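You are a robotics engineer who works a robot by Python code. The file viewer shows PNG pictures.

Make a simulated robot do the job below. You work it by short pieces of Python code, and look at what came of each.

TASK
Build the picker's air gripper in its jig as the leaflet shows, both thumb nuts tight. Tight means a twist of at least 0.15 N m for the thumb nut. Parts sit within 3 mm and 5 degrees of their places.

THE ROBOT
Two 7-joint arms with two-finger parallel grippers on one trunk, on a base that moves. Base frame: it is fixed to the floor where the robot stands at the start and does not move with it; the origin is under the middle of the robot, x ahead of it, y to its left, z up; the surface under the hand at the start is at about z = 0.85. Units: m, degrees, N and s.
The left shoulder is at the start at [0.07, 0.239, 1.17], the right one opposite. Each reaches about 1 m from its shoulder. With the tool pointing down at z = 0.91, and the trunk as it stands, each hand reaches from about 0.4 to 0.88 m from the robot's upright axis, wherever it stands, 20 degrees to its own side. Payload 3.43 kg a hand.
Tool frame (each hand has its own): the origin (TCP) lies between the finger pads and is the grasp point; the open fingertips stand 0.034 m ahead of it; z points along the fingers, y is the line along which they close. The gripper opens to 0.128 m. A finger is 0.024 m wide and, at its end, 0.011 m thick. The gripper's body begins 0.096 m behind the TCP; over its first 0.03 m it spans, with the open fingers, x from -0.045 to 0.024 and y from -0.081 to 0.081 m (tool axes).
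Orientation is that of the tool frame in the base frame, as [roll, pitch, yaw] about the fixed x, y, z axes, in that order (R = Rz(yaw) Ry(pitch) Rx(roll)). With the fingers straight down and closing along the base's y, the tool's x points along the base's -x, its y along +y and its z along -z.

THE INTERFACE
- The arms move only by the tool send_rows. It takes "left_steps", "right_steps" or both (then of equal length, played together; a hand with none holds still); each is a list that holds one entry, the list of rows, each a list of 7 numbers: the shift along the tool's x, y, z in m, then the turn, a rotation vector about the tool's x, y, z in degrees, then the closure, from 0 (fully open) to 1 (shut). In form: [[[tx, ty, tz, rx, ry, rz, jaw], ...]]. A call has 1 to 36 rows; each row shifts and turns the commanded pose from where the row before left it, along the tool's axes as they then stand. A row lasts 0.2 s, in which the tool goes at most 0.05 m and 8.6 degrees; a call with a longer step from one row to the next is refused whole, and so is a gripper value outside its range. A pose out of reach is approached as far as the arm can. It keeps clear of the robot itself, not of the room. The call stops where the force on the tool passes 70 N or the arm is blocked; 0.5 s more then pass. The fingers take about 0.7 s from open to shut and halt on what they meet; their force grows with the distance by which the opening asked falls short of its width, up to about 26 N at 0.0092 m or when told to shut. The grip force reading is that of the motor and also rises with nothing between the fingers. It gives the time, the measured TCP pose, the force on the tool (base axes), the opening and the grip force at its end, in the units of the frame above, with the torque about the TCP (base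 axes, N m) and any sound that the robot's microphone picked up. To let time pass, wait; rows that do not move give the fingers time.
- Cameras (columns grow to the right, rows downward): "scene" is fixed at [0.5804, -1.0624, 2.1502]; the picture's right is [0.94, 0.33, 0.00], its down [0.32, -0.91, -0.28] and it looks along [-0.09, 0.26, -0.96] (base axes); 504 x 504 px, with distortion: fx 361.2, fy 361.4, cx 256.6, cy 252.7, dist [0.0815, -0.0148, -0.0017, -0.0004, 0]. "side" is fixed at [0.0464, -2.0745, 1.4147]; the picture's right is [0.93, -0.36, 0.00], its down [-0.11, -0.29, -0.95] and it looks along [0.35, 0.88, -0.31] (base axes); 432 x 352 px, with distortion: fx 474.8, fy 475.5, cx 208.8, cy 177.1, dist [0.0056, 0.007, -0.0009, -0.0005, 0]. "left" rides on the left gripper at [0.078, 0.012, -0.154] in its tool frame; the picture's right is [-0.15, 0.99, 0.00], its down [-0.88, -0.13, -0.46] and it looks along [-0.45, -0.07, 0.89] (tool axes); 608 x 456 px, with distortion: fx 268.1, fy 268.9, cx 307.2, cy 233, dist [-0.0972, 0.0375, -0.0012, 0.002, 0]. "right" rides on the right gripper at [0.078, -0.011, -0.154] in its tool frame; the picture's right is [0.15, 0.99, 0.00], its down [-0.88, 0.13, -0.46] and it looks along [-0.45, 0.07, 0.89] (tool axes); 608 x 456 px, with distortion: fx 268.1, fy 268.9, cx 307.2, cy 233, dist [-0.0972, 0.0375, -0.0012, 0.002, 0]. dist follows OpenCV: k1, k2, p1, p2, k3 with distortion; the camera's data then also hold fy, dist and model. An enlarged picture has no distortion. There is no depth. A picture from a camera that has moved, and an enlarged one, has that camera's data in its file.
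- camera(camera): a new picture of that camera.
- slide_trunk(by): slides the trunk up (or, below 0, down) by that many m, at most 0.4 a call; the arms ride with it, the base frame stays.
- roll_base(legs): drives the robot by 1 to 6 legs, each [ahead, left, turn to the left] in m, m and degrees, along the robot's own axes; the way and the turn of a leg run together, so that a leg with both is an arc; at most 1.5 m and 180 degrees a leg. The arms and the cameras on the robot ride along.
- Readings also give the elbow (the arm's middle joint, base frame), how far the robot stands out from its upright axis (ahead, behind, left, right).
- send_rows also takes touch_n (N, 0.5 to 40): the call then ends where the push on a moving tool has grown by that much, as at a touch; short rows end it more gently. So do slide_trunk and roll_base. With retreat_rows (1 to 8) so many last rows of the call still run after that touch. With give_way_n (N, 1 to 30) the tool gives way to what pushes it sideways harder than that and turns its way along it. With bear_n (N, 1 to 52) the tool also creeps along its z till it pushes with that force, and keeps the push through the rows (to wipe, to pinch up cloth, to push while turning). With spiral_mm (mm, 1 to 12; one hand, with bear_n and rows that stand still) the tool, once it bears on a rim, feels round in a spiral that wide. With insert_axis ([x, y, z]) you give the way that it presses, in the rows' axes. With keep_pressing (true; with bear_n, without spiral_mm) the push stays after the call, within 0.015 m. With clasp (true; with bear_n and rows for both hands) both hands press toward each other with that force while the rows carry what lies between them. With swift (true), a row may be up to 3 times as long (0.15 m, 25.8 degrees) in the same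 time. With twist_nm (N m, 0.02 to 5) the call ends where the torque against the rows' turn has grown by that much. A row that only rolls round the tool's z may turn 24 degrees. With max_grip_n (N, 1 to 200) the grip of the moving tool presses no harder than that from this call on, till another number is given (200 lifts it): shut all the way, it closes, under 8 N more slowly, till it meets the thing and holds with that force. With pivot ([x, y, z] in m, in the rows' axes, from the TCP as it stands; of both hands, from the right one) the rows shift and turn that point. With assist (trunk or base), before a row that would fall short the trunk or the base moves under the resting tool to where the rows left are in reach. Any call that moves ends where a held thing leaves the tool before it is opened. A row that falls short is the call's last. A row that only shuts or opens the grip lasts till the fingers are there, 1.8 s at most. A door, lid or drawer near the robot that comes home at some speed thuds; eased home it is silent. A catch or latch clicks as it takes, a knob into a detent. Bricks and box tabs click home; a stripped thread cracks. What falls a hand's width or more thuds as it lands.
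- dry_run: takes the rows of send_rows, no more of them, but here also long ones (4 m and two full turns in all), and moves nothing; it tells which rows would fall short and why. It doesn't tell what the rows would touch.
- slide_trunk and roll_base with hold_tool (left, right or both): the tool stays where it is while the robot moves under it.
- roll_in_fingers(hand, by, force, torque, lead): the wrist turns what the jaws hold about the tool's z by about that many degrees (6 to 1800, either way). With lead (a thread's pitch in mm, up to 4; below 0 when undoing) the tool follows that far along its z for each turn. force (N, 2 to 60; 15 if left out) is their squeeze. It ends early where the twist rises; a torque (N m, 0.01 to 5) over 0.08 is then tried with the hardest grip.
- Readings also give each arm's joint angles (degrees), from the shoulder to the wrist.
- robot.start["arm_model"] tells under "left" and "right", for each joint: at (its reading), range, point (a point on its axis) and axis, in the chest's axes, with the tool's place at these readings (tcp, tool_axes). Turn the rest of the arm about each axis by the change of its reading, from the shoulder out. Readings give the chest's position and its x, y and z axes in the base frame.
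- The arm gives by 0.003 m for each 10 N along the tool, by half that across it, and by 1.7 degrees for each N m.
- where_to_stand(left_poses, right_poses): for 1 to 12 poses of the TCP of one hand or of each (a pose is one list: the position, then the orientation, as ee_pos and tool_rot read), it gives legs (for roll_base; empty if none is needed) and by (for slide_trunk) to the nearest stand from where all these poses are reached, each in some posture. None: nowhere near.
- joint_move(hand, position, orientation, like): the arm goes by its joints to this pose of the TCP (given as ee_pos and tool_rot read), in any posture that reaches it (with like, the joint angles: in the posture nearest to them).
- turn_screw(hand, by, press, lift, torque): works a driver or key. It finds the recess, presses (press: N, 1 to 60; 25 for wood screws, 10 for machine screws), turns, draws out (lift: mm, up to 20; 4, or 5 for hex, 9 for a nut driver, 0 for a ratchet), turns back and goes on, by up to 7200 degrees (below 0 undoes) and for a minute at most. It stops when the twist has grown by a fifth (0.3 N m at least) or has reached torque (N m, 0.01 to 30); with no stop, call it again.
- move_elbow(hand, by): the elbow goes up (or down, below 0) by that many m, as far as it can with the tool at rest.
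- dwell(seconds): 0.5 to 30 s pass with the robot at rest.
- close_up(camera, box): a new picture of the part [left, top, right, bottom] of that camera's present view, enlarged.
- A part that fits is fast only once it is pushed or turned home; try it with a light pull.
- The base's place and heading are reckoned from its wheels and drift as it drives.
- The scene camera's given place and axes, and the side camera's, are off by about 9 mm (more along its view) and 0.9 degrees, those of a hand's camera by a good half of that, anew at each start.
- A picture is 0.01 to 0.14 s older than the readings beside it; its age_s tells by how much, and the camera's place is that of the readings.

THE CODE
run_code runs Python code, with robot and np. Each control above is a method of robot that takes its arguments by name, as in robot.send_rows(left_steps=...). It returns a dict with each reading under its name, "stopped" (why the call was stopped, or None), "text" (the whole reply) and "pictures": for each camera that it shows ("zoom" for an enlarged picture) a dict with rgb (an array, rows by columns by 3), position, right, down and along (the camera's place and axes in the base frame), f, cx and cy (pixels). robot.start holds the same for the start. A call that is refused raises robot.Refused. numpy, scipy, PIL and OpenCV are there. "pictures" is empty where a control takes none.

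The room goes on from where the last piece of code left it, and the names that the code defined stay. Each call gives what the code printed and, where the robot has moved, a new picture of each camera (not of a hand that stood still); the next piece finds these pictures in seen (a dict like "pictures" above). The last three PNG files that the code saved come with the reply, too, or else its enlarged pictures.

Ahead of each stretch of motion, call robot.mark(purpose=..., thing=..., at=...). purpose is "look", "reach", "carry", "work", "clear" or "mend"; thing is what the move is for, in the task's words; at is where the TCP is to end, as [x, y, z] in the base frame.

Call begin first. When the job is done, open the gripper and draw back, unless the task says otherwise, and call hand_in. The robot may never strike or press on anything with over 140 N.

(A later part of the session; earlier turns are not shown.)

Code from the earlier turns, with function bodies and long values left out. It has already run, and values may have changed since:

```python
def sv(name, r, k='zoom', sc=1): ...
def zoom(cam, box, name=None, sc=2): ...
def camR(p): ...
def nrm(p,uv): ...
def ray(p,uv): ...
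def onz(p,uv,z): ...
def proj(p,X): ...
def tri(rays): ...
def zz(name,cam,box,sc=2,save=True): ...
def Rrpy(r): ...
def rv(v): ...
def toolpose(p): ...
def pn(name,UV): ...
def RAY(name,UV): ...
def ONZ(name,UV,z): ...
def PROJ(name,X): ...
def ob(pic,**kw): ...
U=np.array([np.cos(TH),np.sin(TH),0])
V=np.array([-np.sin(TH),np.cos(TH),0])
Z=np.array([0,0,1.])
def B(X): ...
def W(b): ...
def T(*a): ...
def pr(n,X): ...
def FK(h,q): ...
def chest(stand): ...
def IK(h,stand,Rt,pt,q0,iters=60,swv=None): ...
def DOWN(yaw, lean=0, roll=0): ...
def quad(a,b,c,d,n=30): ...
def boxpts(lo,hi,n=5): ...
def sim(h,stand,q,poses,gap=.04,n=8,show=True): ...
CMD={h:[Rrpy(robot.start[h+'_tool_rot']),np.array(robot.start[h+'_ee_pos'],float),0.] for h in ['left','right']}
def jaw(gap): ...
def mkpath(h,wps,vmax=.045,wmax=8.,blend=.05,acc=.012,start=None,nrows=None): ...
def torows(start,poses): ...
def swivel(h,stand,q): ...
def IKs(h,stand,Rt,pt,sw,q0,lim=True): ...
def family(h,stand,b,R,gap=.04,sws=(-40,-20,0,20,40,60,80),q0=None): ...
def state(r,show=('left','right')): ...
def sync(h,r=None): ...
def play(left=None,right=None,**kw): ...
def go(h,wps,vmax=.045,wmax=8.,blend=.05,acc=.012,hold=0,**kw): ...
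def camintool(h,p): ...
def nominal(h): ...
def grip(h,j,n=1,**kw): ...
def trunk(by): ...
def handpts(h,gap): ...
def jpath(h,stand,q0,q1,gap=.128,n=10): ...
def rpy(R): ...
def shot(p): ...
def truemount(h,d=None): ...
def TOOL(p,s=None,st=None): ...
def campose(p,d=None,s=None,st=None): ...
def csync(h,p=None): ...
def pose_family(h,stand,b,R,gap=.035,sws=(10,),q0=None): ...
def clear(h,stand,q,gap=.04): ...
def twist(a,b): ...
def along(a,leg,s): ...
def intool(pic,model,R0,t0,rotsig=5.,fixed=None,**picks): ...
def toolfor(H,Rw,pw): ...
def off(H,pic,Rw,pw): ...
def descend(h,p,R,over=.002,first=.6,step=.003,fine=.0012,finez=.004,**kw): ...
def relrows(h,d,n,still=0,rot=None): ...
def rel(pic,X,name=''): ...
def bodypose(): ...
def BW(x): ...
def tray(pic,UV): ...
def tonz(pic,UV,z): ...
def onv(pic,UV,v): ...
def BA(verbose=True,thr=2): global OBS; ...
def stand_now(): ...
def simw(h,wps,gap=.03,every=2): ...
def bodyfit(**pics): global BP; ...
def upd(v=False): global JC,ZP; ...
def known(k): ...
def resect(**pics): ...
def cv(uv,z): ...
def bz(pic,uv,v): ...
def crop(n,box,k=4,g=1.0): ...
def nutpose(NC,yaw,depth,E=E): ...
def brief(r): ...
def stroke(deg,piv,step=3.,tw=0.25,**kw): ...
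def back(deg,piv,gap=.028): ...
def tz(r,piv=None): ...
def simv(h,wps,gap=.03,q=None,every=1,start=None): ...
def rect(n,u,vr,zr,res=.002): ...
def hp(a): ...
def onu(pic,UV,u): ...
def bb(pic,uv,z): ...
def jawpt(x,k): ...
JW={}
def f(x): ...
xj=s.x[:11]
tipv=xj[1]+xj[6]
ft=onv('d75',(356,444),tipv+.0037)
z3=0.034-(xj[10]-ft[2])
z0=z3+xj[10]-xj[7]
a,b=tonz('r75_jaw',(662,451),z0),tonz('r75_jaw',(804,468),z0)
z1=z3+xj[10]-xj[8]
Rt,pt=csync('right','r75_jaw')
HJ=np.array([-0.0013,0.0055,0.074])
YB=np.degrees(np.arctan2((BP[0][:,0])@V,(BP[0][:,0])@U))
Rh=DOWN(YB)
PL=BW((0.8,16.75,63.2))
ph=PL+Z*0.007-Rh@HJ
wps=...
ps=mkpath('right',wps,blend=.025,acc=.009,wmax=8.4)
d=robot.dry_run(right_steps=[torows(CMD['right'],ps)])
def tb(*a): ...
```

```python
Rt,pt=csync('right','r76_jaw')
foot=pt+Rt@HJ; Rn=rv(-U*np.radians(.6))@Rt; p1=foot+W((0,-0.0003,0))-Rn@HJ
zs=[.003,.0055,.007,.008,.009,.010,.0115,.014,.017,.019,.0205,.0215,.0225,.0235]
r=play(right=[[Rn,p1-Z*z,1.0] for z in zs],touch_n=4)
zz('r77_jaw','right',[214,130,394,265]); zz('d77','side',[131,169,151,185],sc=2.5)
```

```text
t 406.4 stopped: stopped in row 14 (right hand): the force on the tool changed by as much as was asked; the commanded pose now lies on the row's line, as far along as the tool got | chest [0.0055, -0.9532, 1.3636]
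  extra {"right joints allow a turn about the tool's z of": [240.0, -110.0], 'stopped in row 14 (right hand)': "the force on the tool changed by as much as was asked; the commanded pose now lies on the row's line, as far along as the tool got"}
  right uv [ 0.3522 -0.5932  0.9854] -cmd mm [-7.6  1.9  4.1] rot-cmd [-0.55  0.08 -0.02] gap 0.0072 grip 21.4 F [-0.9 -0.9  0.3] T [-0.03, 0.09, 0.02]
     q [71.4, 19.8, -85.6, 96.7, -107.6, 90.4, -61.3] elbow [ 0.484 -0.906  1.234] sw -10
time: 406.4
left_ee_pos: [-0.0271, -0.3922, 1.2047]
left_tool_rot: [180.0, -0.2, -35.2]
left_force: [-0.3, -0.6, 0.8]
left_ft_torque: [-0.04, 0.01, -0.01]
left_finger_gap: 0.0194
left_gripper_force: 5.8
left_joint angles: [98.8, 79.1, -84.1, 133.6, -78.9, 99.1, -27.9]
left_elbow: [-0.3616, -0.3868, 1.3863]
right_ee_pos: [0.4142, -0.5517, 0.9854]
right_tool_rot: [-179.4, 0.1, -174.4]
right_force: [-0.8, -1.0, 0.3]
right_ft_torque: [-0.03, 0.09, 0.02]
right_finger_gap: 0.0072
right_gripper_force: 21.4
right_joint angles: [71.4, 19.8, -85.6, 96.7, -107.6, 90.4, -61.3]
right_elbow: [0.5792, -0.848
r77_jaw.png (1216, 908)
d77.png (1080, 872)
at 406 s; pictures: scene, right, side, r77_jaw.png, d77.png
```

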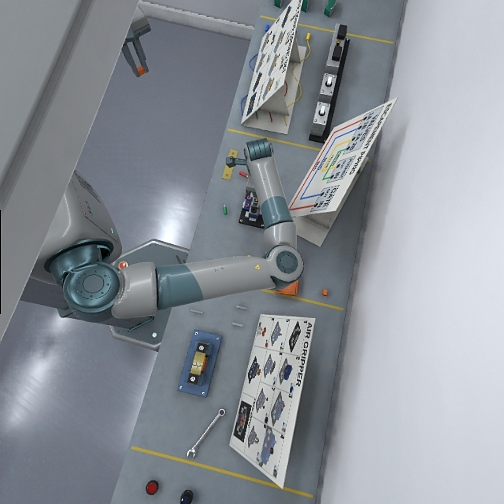

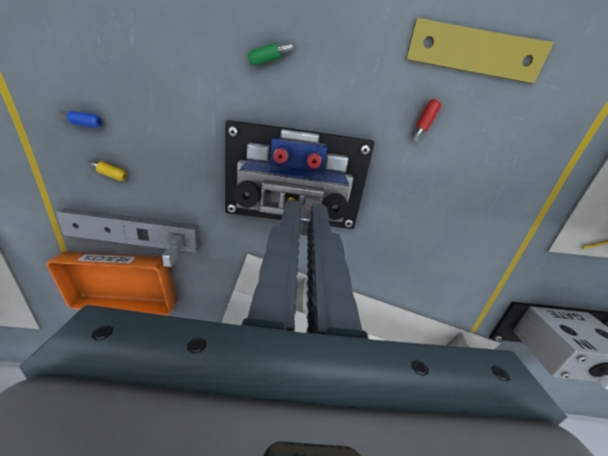

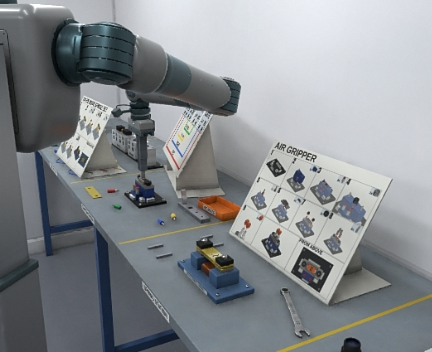

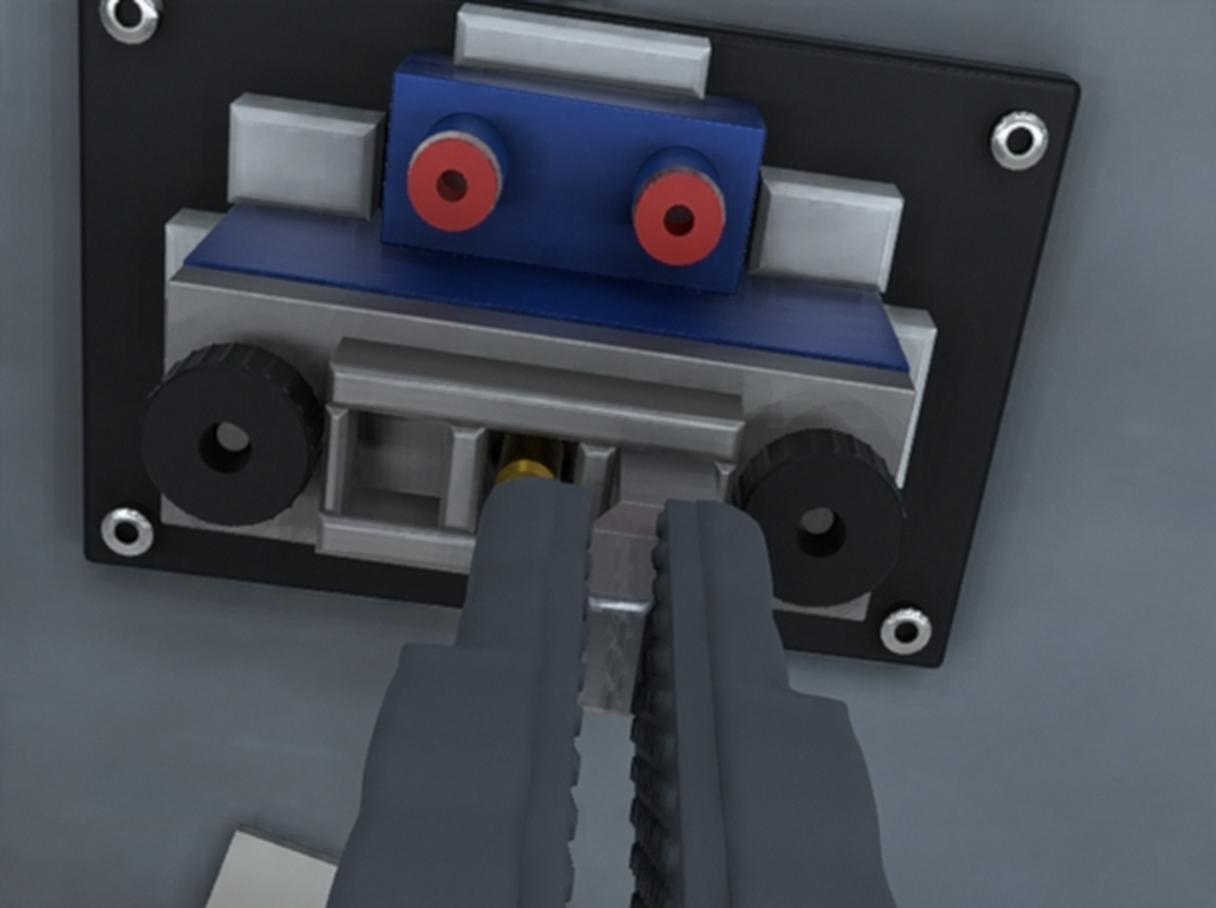

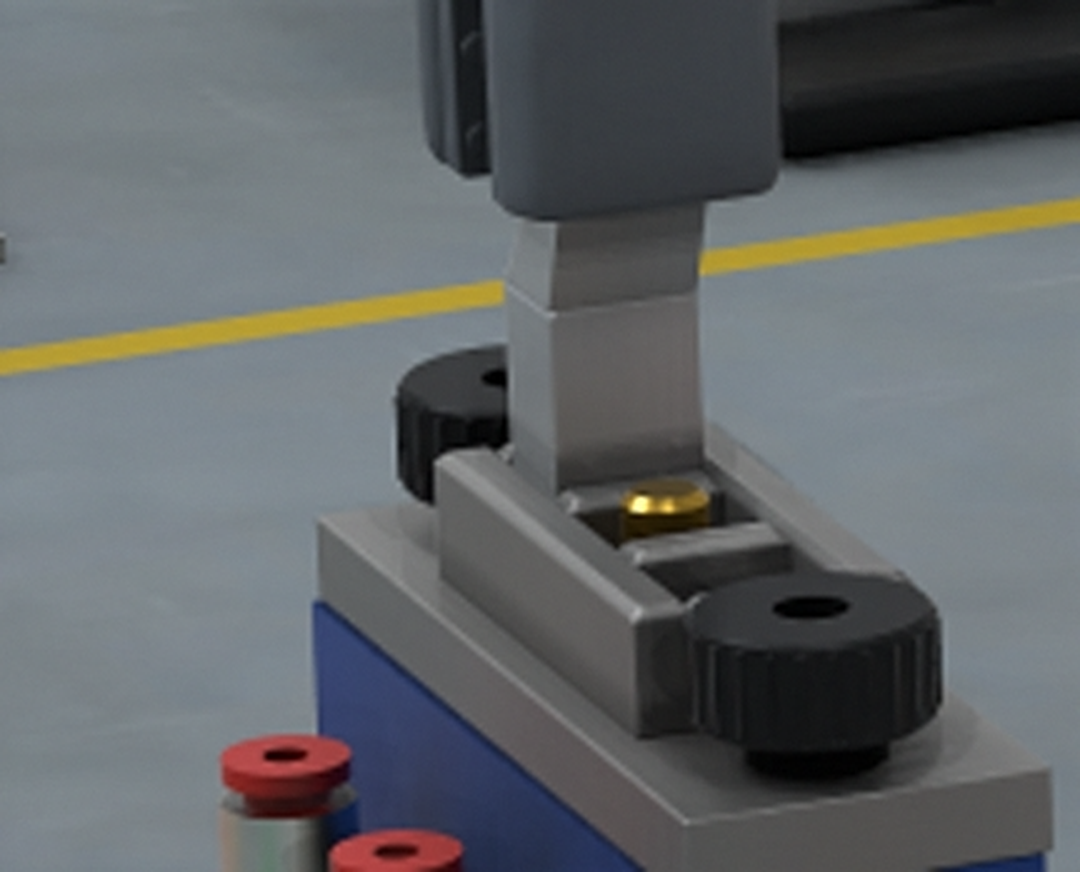

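```python
print('lev1',bz('d77',(553,314),10.9))
Rt,pt=csync('right','r77_jaw'); CMD['right'][2]=1.0
TJ1=W((0.4495,-0.7305,0.908))
wps=[(pt+Z*0.035,None,None),(W((0.42,-0.70,1.015)),DOWN(0),jaw(.022)),(np.r_[TJ1[:2],0.985],None,None),(TJ1+Z*0.0205,None,None)]
simw('right',wps,.022)
robot.mark(purpose='clear',thing='jaw',at=[float(x) for x in pt+Z*0.035])
r=grip('right',jaw(.016))
robot.mark(purpose='reach',thing='second jaw',at=[float(x) for x in TJ1+Z*0.02])
r=go('right',wps,blend=.02,acc=.009,hold=2)
zz('r78_jaw','right',[240,150,360,240]); zz('d78','side',[174,182,202,210],sc=2.5); zz('d78j','side',[131,164,151,180],sc=2.5)
```

```text
lev1 [-5.8 10.9 79.3]
model offset [-5.1  1.4  5.5]
10 rows; worst ('hand-ESC', 0.037, array([ 0.45 , -0.73 ,  0.928])) err 0.000 end [  65.   40.  -87.  105. -112.   82.  -73.] [ 0.52 -1.06  1.22] {'hand-ESC': 0.037, 'upper-AG': 0.086, 'wrist-ESC': 0.089}
t 406.9 stopped: None | chest [0.0059, -0.9529, 1.3637]
  extra {"right joints allow a turn about the tool's z of": [240.0, -110.0]}
  right uv [ 0.3535 -0.5918  0.9866] -cmd mm [-6.8  1.   1.7] rot-cmd [0.46 0.06 0.11] gap 0.0157 grip 0.0 F [ 0.  -0.6  0. ] T [0.05, 0.01, -0.01]
     q [71.3, 20.0, -85.5, 96.9, -107.8, 90.1, -61.3] elbow [ 0.48  -0.907  1.232] sw -10
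t 409.6 stopped: None | chest [0.0073, -0.9532, 1.3644]
  extra {"right joints allow a turn about the tool's z of": [260.0, -100.0]}
  right uv [ 0.4427 -0.7308  0.9288] -cmd mm [-6.8 -0.3  0.3] rot-cmd [ 0.1 -0.1  0.5] gap 0.0208 grip 0.1 F [-0.2 -0.5  0. ] T [0.01, -0.02, 0.03]
     q [65.1, 40.1, -86.6, 106.0, -112.1, 82.9, -71.9] elbow [ 0.518 -1.057  1.217] sw -4
r78_jaw.png (1216, 908)
d78.png (1080, 872)
d78j.png (1080, 872)
at 410 s; pictures: scene, right, side, r78_jaw.png, d78.png, d78j.png
```

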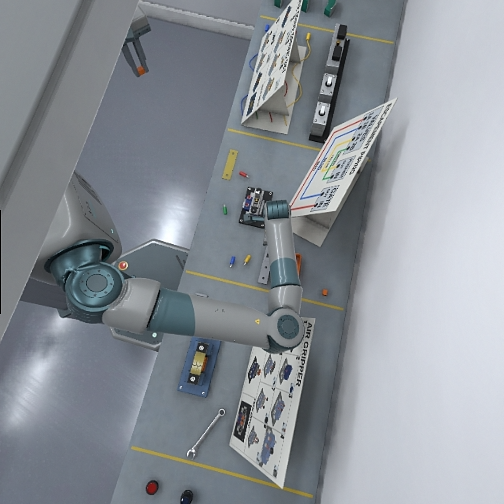

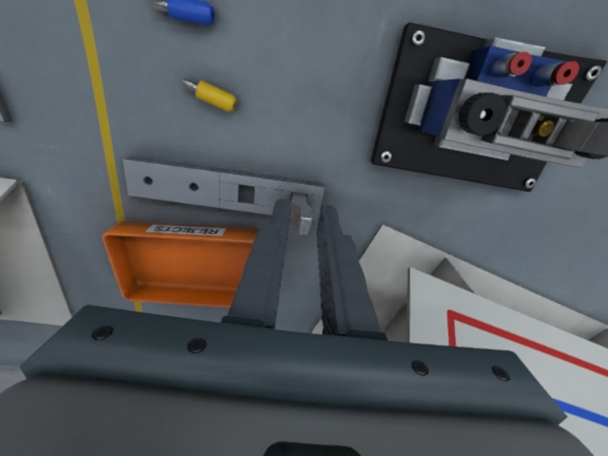

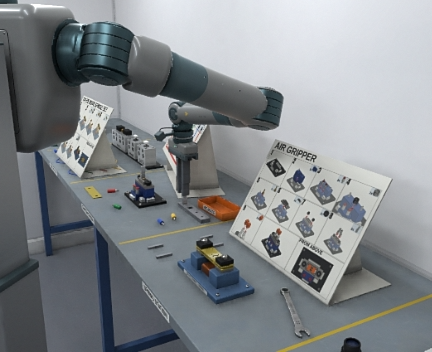

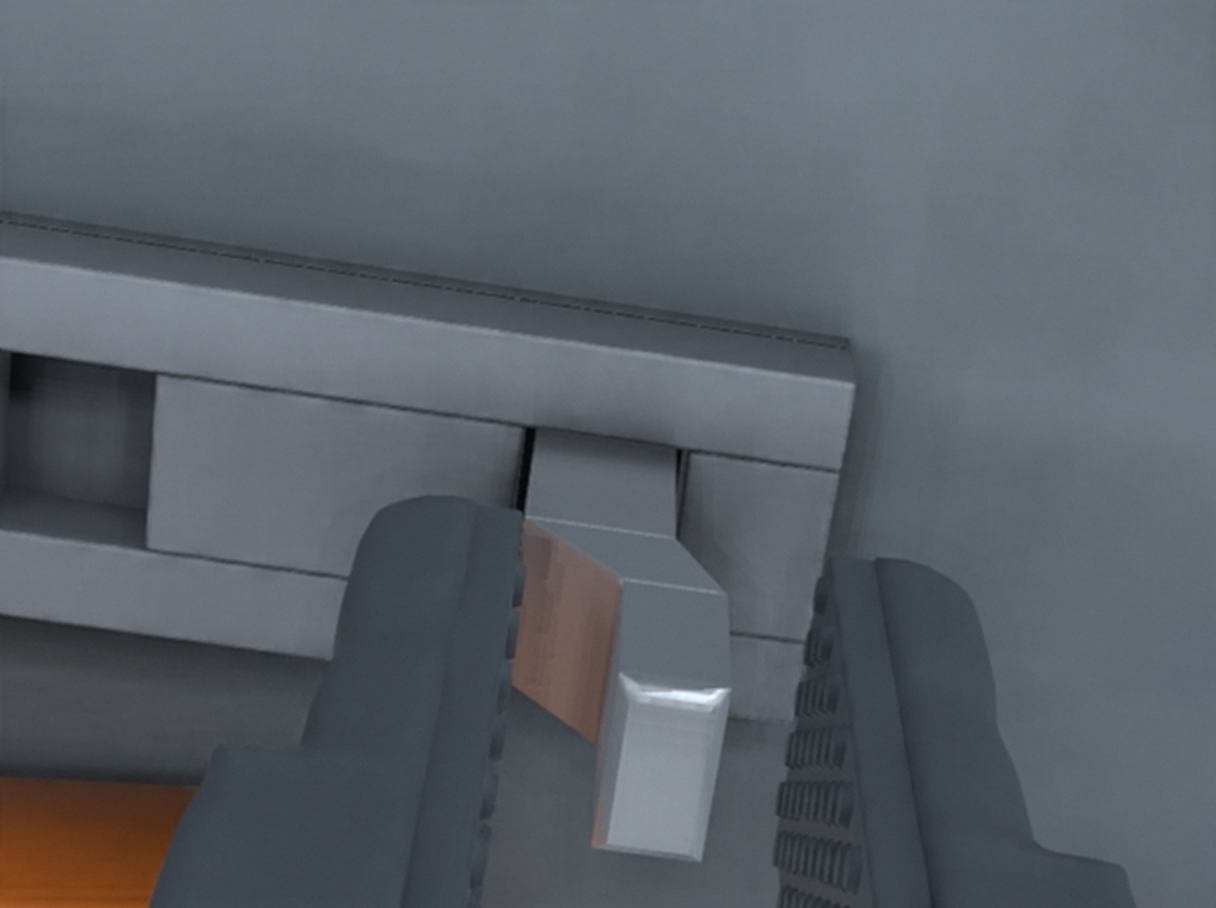

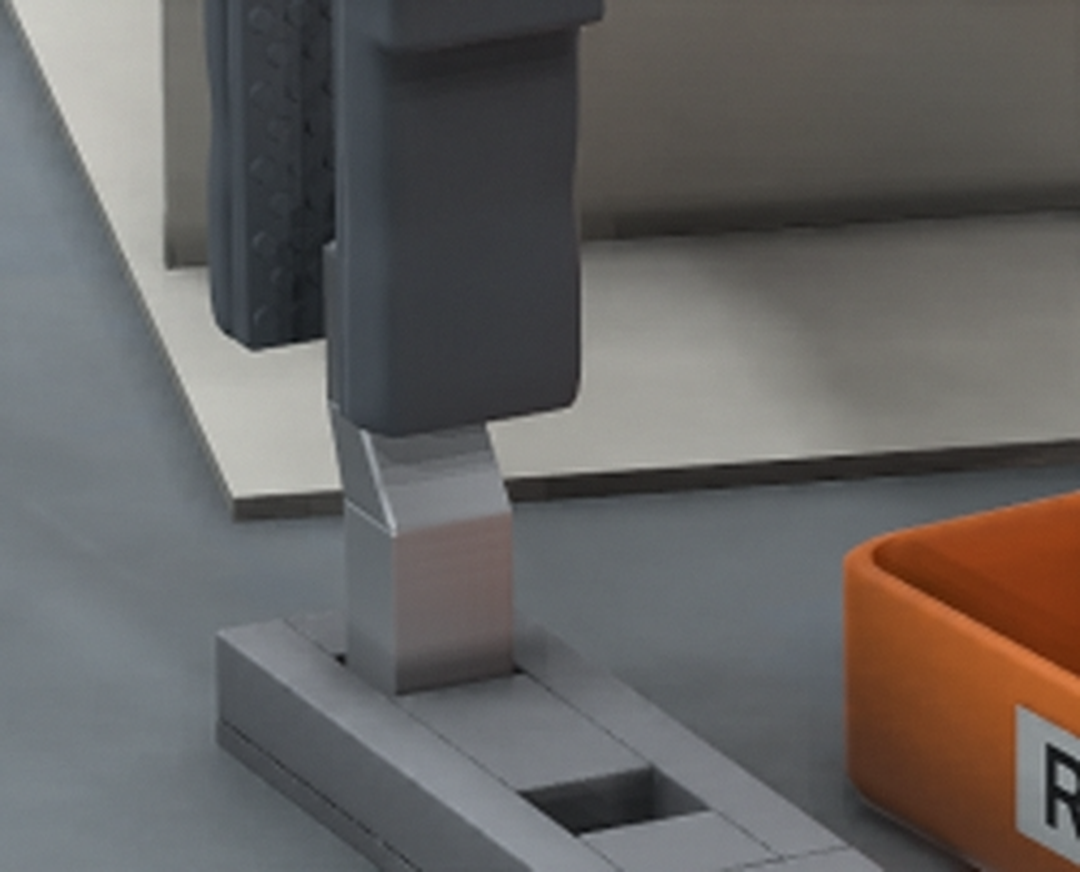

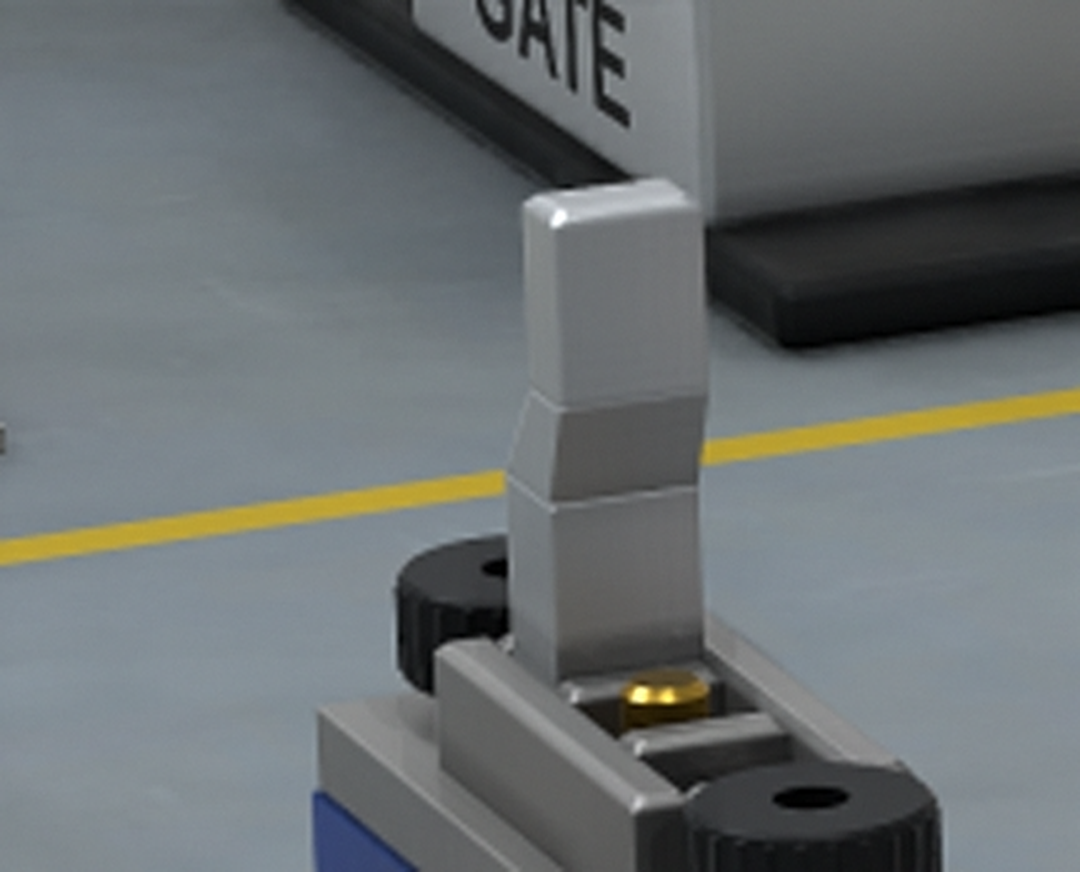

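```python
tipv1=JW['J1'][1]+.0012+.0056
ft=onv('d78',(252,351),tipv1+.0097); print('tip corner',(B(ft)*1000).round(1),'lev1',(B(onv('d78',(395,533),tipv1-.0056-.006))*1000).round(1))
z1=0.034+ft[2]-onv('d78',(395,533),tipv1-.0116)[2]; z3=z1-.0268; print(z1,z3)
a,b=tonz('r78_jaw',(620,673),z3),tonz('r78_jaw',(731,688),z3); print(a*1000,b*1000)
a,b=tonz('r78_jaw',(525,517),z1),tonz('r78_jaw',(676,538),z1); print(a*1000,b*1000)
a,b=tonz('r78_jaw',(0,257),z1+.0185),tonz('r78_jaw',(854,384),z1+.0185); print('rack edge',np.degrees(np.arctan2((b-a)[0],(b-a)[1])))
print(bz('d78j',(553,504),10.9),bz('d78j',(562,408),7.3),bz('d78j',(556,226),7.3))
```

```text
tip corner [ 436.9 -720.   894.2] lev1 [ 443.3 -741.3  879.5]
0.04868950774714165 0.021889507747141646
[ 5.4656 -3.0524 21.8895] [ 5.4837  4.842  21.8895]
[  5.7796 -11.2498  48.6895] [ 5.8028  0.7895 48.6895]
rack edge -0.1833293612526092
[-5.8 10.9 79.3] [-5.8  7.3 89.2] [ -5.6   7.3 106. ]
at 410 s; pictures: none, as the robot has not moved
```

```python
r=grip('right',1.0,max_grip_n=7)
zz('r79_jaw','right',[240,150,360,240]); zz('r79_first','right',[490,40,608,190])
zz('s79','scene',[240,192,270,222])
```

```text
t 411.0 stopped: None | chest [0.0069, -0.9534, 1.3644]
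  extra {"right joints allow a turn about the tool's z of": [260.0, -100.0]}
  right uv [ 0.443  -0.7309  0.9288] -cmd mm [-6.5 -0.4  0.3] rot-cmd [-0.1 -0.   0.5] gap 0.0071 grip 18.4 F [-1.3 -0.2  1.9] T [-0.05, 0.0, -0.04]
     q [65.2, 40.0, -86.6, 105.7, -111.9, 83.0, -72.1] elbow [ 0.519 -1.058  1.218] sw -4
r79_jaw.png (1216, 908)
r79_first.png (1216, 908)
s79.png (1008, 1008)
at 411 s; pictures: scene, right, side, r79_jaw.png, r79_first.png, s79.png
```

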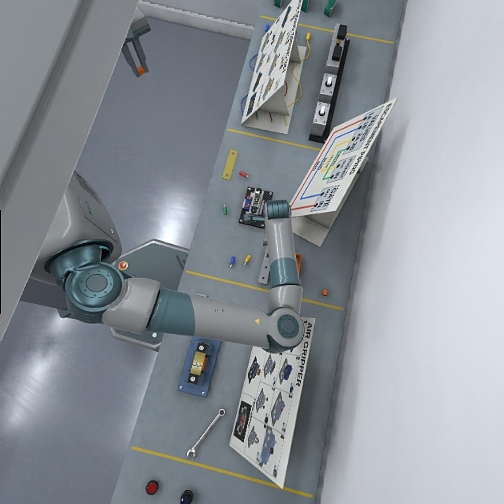

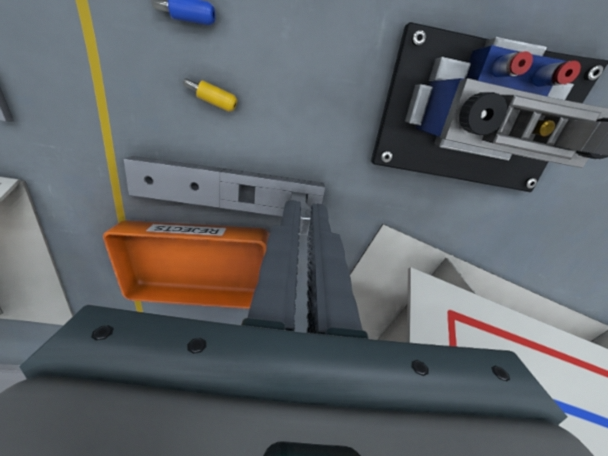

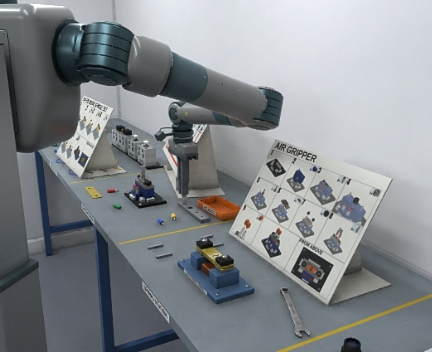

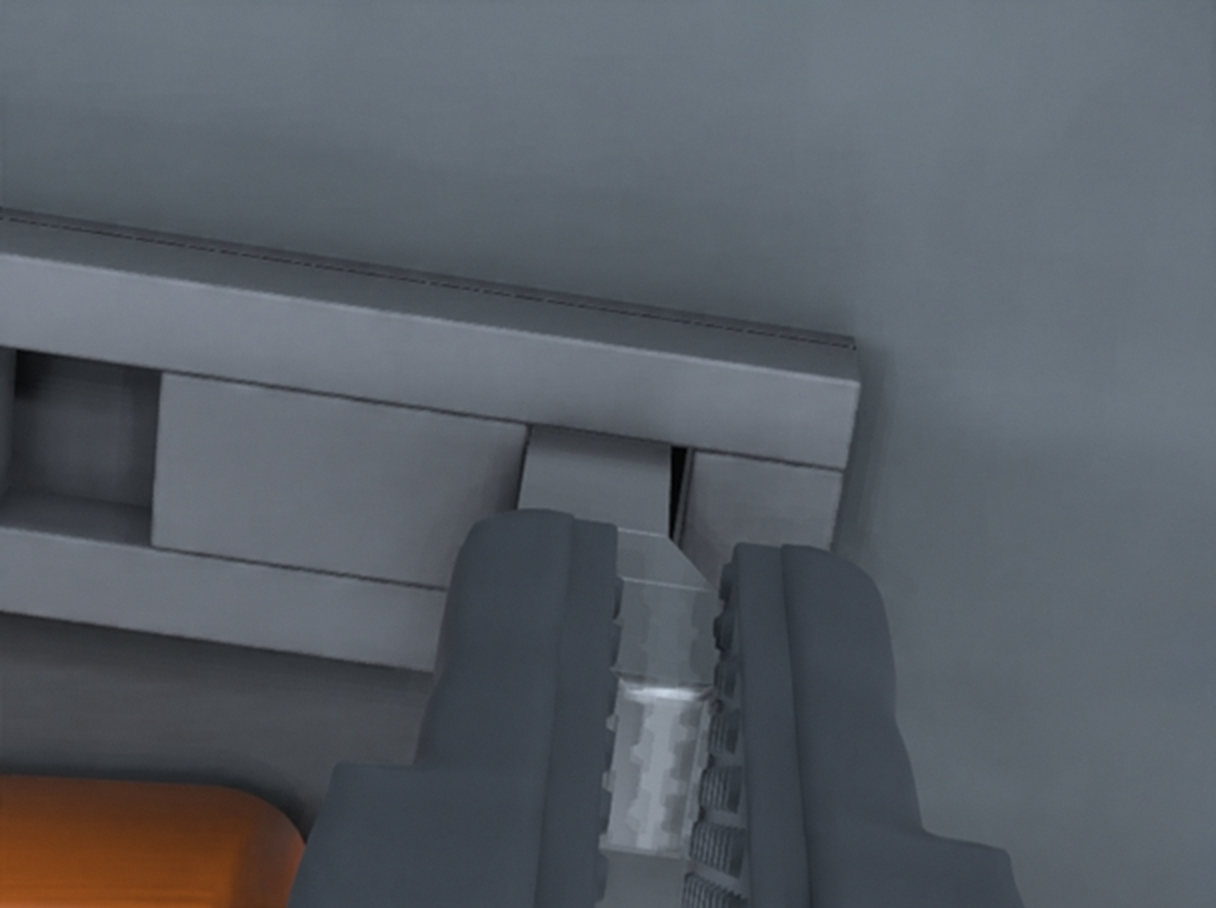

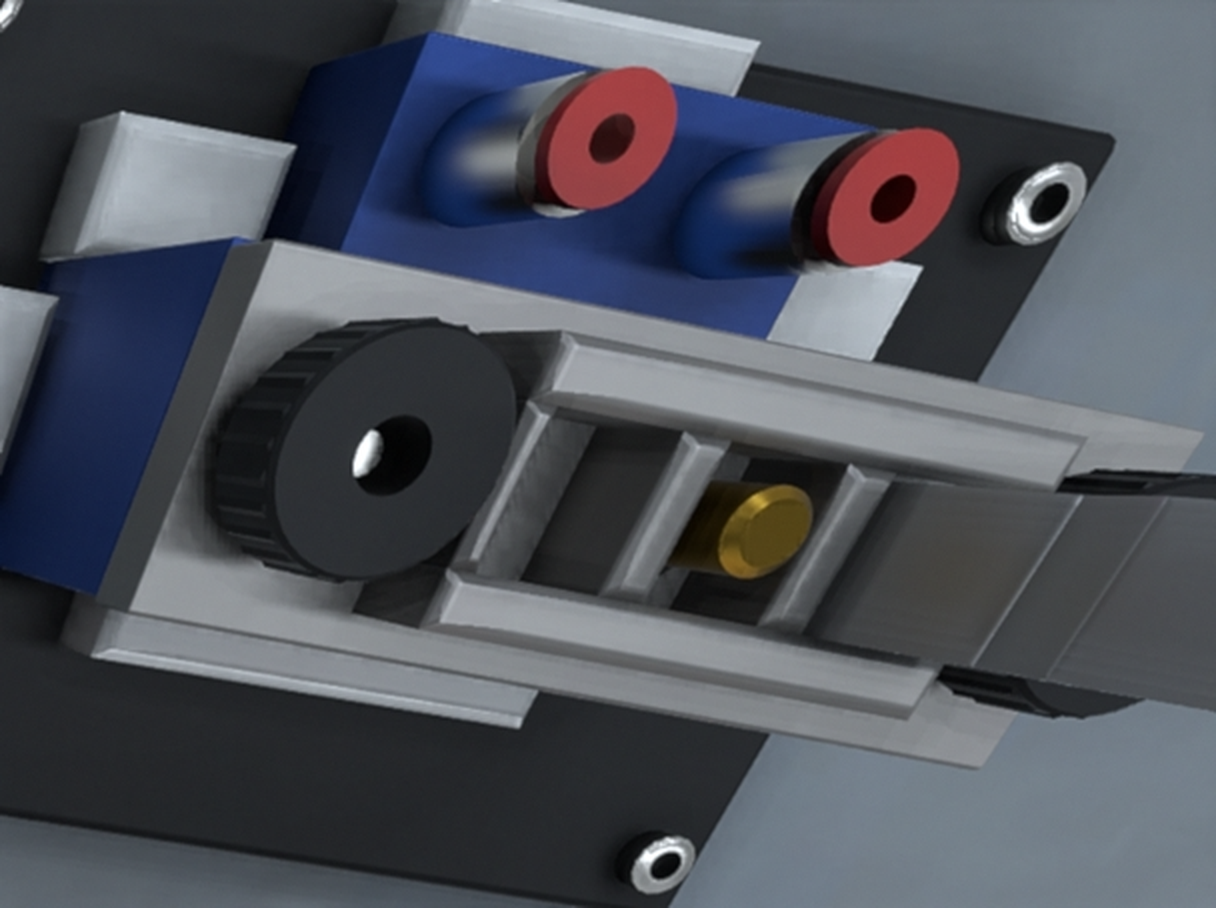

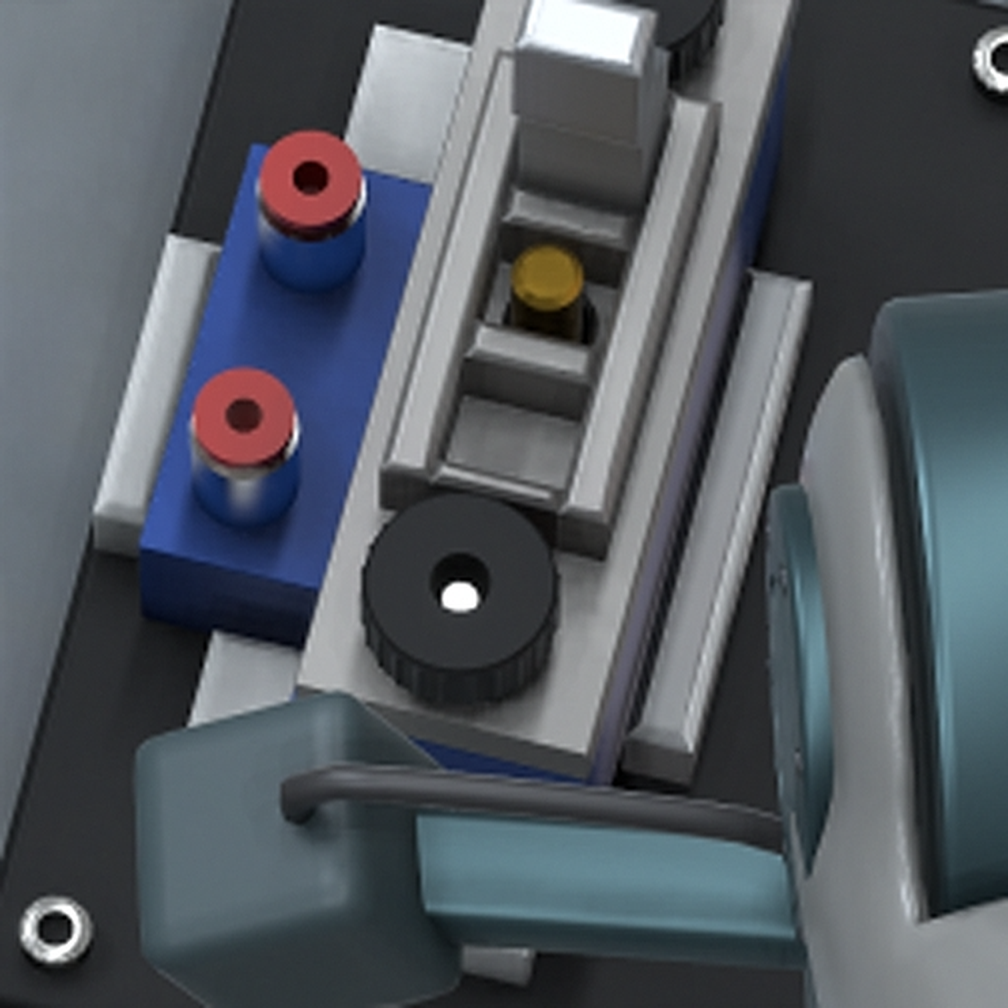

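```python
X,e=T('s79',(516,47),'d78j',(556,226)); print('first jaw inner top corner',((X-BP[1])@BP[0]*1000).round(1),e)
Rt,pt=csync('right','r79_jaw')
HJ=np.array([-0.0013,-0.0058,0.0757])
Rh=DOWN(YB); PR=BW((0.8,-17.1,63.2)); ph=PR+Z*0.007-Rh@HJ
robot.mark(purpose='carry',thing='second jaw',at=[float(x) for x in ph-Z*0.019])
wps=[(np.r_[pt[:2],0.985],None,None),(W((0.42,-0.70,1.03)),None,None),(np.r_[ph[:2],1.03],Rh,None),(ph,None,None)]
simw('right',wps,.008)
r=go('right',wps,blend=.022,acc=.008,hold=2,max_grip_n=14)
zz('r80_jaw','right',[214,130,394,265]); zz('d80','side',[132,167,152,183],sc=2.5)
```

```text
first jaw inner top corner [ -5.5   7.8 105.9] [0.2, 0.2]
model offset [-2.5  2.3  6.9]
10 rows; worst ('hand-ESC', 0.041, array([ 0.449, -0.73 ,  0.932])) err 0.000 end [  72.   23.  -85.  102. -107.   91.  -60.] [ 0.5  -0.93  1.24] {'hand-ESC': 0.104, 'upper-AG': 0.129, 'fore-AG': 0.134}
t 413.6 stopped: None | chest [0.0066, -0.9521, 1.3642]
  extra {"right joints allow a turn about the tool's z of": [240.0, -110.0]}
  right uv [ 0.3545 -0.6183  1.0083] -cmd mm [-4.9 -0.8  2.3] rot-cmd [ 0.3  -0.1  -0.24] gap 0.0071 grip 18.2 F [-0.2 -0.1 -0.7] T [-0.02, 0.0, 0.05]
     q [72.0, 23.3, -84.0, 103.2, -106.8, 92.1, -58.8] elbow [ 0.494 -0.93   1.244] sw -10
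r80_jaw.png (1216, 908)
d80.png (1080, 872)
at 414 s; pictures: scene, right, side, r80_jaw.png, d80.png
```

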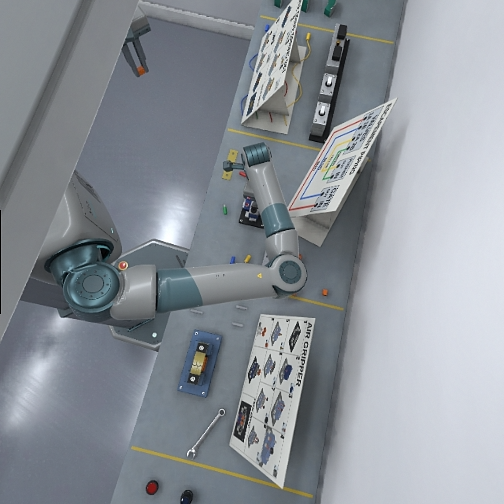

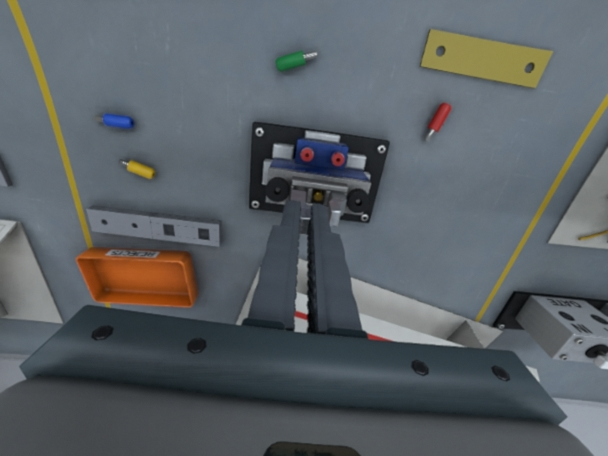

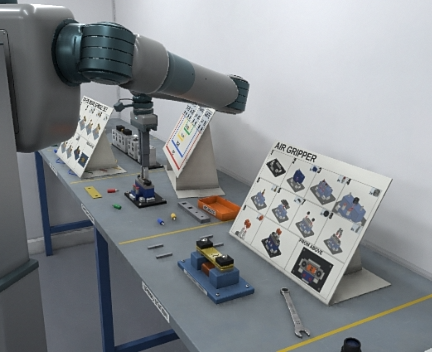

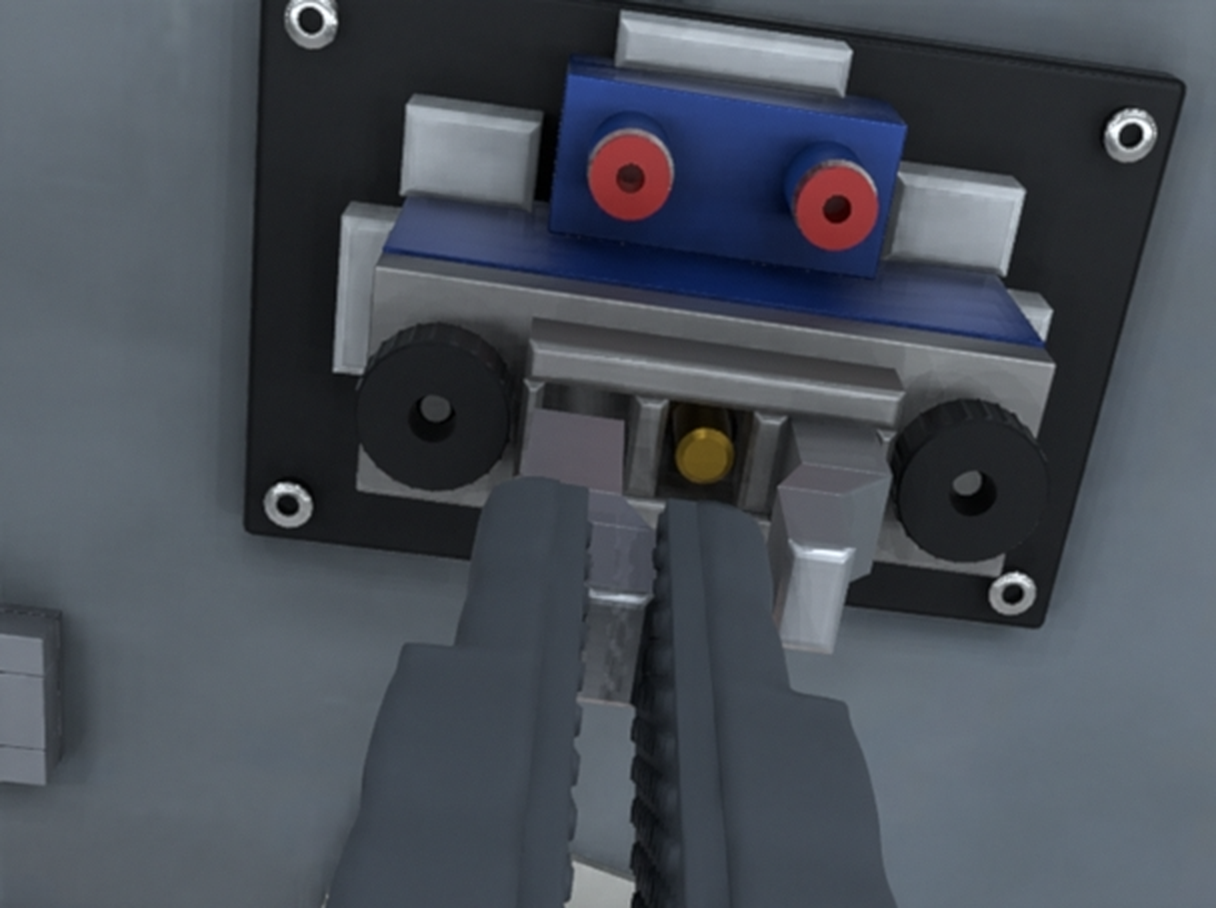

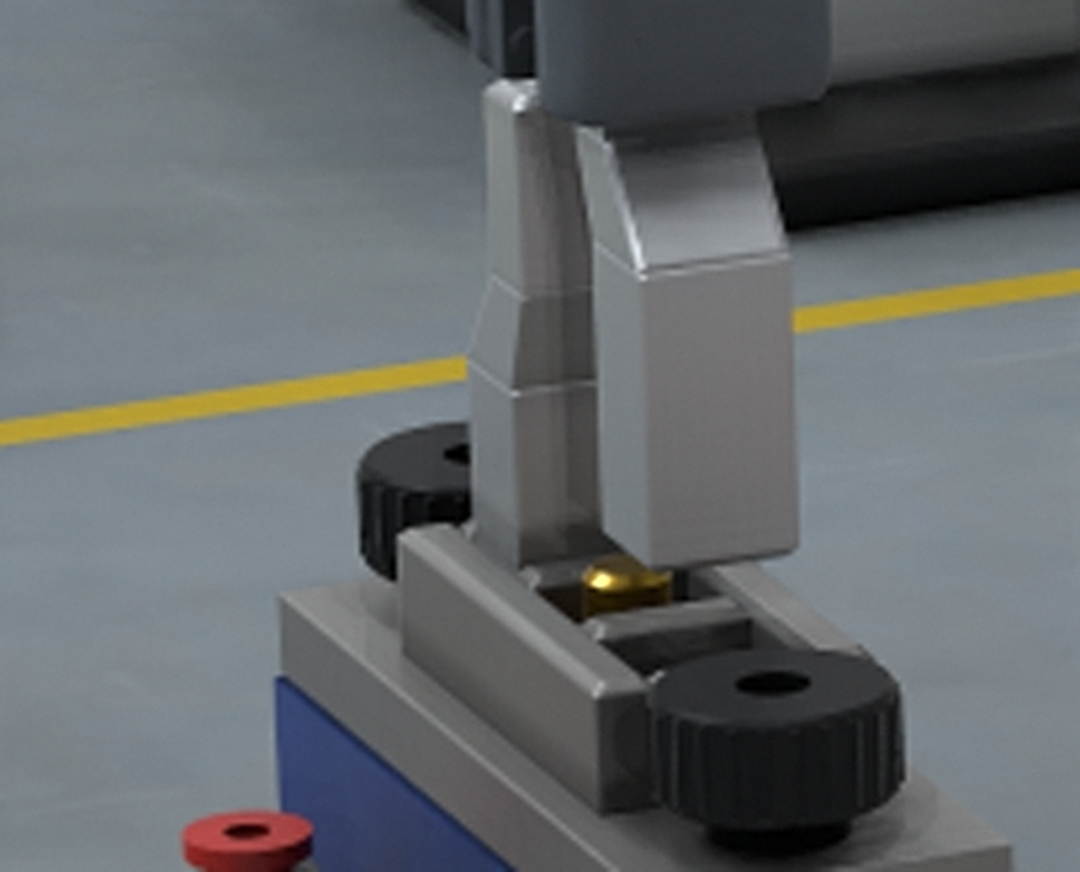

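```python
resect(r80_jaw=dict(jFL=(1130,135),jBL=(1012,593),jBR=(288,504),jFR=(311,21),F_R=(630,177),F_L=(836,208),bTFR=(382,251),bTFL=(1045,347),bPL=(907,124),bPR=(567,73)))
print('bot -u-v',tb('r80_jaw',(534,407),'d80',(652,573)))
print('bot -u+v',tb('r80_jaw',(624,419),'d80',(603,534)))
print('lev1 -u+v',tb('r80_jaw',(621,495),'d80',(595,243)))
print('guide corner +v -u',tb('r80_jaw',(903,394),'d80',(398,540)),' -v -u',tb('r80_jaw',(528,341),'d80',(598,693)))
print('+u-v',bz('d80',(798,552),-23),bz('d80',(652,573),-23),bz('d80',(790,254),-23),bz('d80',(643,273),-23))
print('pocket',[bb('r80_jaw',p,62.2) for p in [(546,384),(637,397)]])
print('first jaw',tb('r80_jaw',(788,541),'d80',(517,110)))
rel('r80_jaw',PR,'pocket')
```

```text
resect [ 0.7 -1.9 -0.6] [ 0.33 -0.01  0.14] rms 1.37 max 2.8
bot -u-v (array([ -6.24, -24.34,  72.17]), array([0.1, 0.1]))
bot -u+v (array([ -6.37, -12.34,  72.41]), array([0.1, 0.1]))
lev1 -u+v (array([ -6.05, -12.77,  99.21]), array([0.1, 0.1]))
guide corner +v -u (array([-12.11,  25.83,  62.09]), array([0.1, 0.1]))  -v -u (array([-12.23, -26.23,  62.62]), array([0., 0.]))
+u-v [  7.9 -22.9  71.7] [ -5.7 -23.   71.8] [  8.3 -22.9  98.9] [ -5.3 -23.   99.1]
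pocket [array([ -6.5, -23.1,  62.2]), array([ -6.4, -10.4,  62.2])]
first jaw (array([ -5.84,   6.91, 106.25]), array([0.1, 0.1]))
pocket minus tool, uv mm [  0.79  -3.91 -83.66] tool tilt [ 0.58 -0.15 -0.7 ]
at 414 s; pictures: none, as the robot has not moved
```

```python
Rt,pt=csync('right','r80_jaw')
foot=pt+Rt@HJ; Rn=rv(Z*np.radians(.2))@rv(-U*np.radians(.5))@Rt; p1=foot+W((0.0001,0.0012,0))-Rn@HJ
zs=[.003,.006,.008,.009,.010,.011,.0125,.015,.0175,.019,.020,.021,.022,.023]
r=play(right=[[Rn,p1-Z*z,1.0] for z in zs],touch_n=4)
zz('r81_jaw','right',[214,130,394,265]); zz('d81','side',[132,167,152,183],sc=2.5)
```

```text
t 417.0 stopped: stopped in row 14 (right hand): the force on the tool changed by as much as was asked; the commanded pose now lies on the row's line, as far along as the tool got | chest [0.0064, -0.9523, 1.3641]
  extra {"right joints allow a turn about the tool's z of": [240.0, -110.0], 'stopped in row 14 (right hand)': "the force on the tool changed by as much as was asked; the commanded pose now lies on the row's line, as far along as the tool got"}
  right uv [ 0.354  -0.6159  0.9866] -cmd mm [-5.9  1.6  2.6] rot-cmd [-0.48  0.16  0.3 ] gap 0.0071 grip 18.1 F [-1.1 -0.6 -0.2] T [-0.04, 0.09, -0.03]
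     q [70.7, 22.6, -85.2, 101.1, -108.0, 91.0, -60.3] elbow [ 0.492 -0.927  1.232] sw -10
time: 417.0
left_ee_pos: [-0.0256, -0.3929, 1.2064]
left_tool_rot: [180.0, -0.2, -35.2]
left_force: [0.5, 0.4, -0.4]
left_ft_torque: [-0.03, 0.0, 0.0]
left_finger_gap: 0.0194
left_gripper_force: 5.7
left_joint angles: [98.8, 79.2, -84.1, 133.6, -78.9, 99.0, -28.0]
left_elbow: [-0.3616, -0.3868, 1.3863]
right_ee_pos: [0.4185, -0.5741, 0.9866]
right_tool_rot: [-179.6, 0.0, -174.0]
right_force: [-1.0, -0.7, -0.2]
right_ft_torque: [-0.04, 0.09, -0.03]
right_finger_gap: 0.0071
right_gripper_force: 18.1
right_joint angles: [70.7, 22.6, -85.2, 101.1, -108.0, 91.0, -60.3]
right_elbow: [0.5889, -0.8689
r81_jaw.png (1216, 908)
d81.png (1080, 872)
at 417 s; pictures: scene, right, side, r81_jaw.png, d81.png
```

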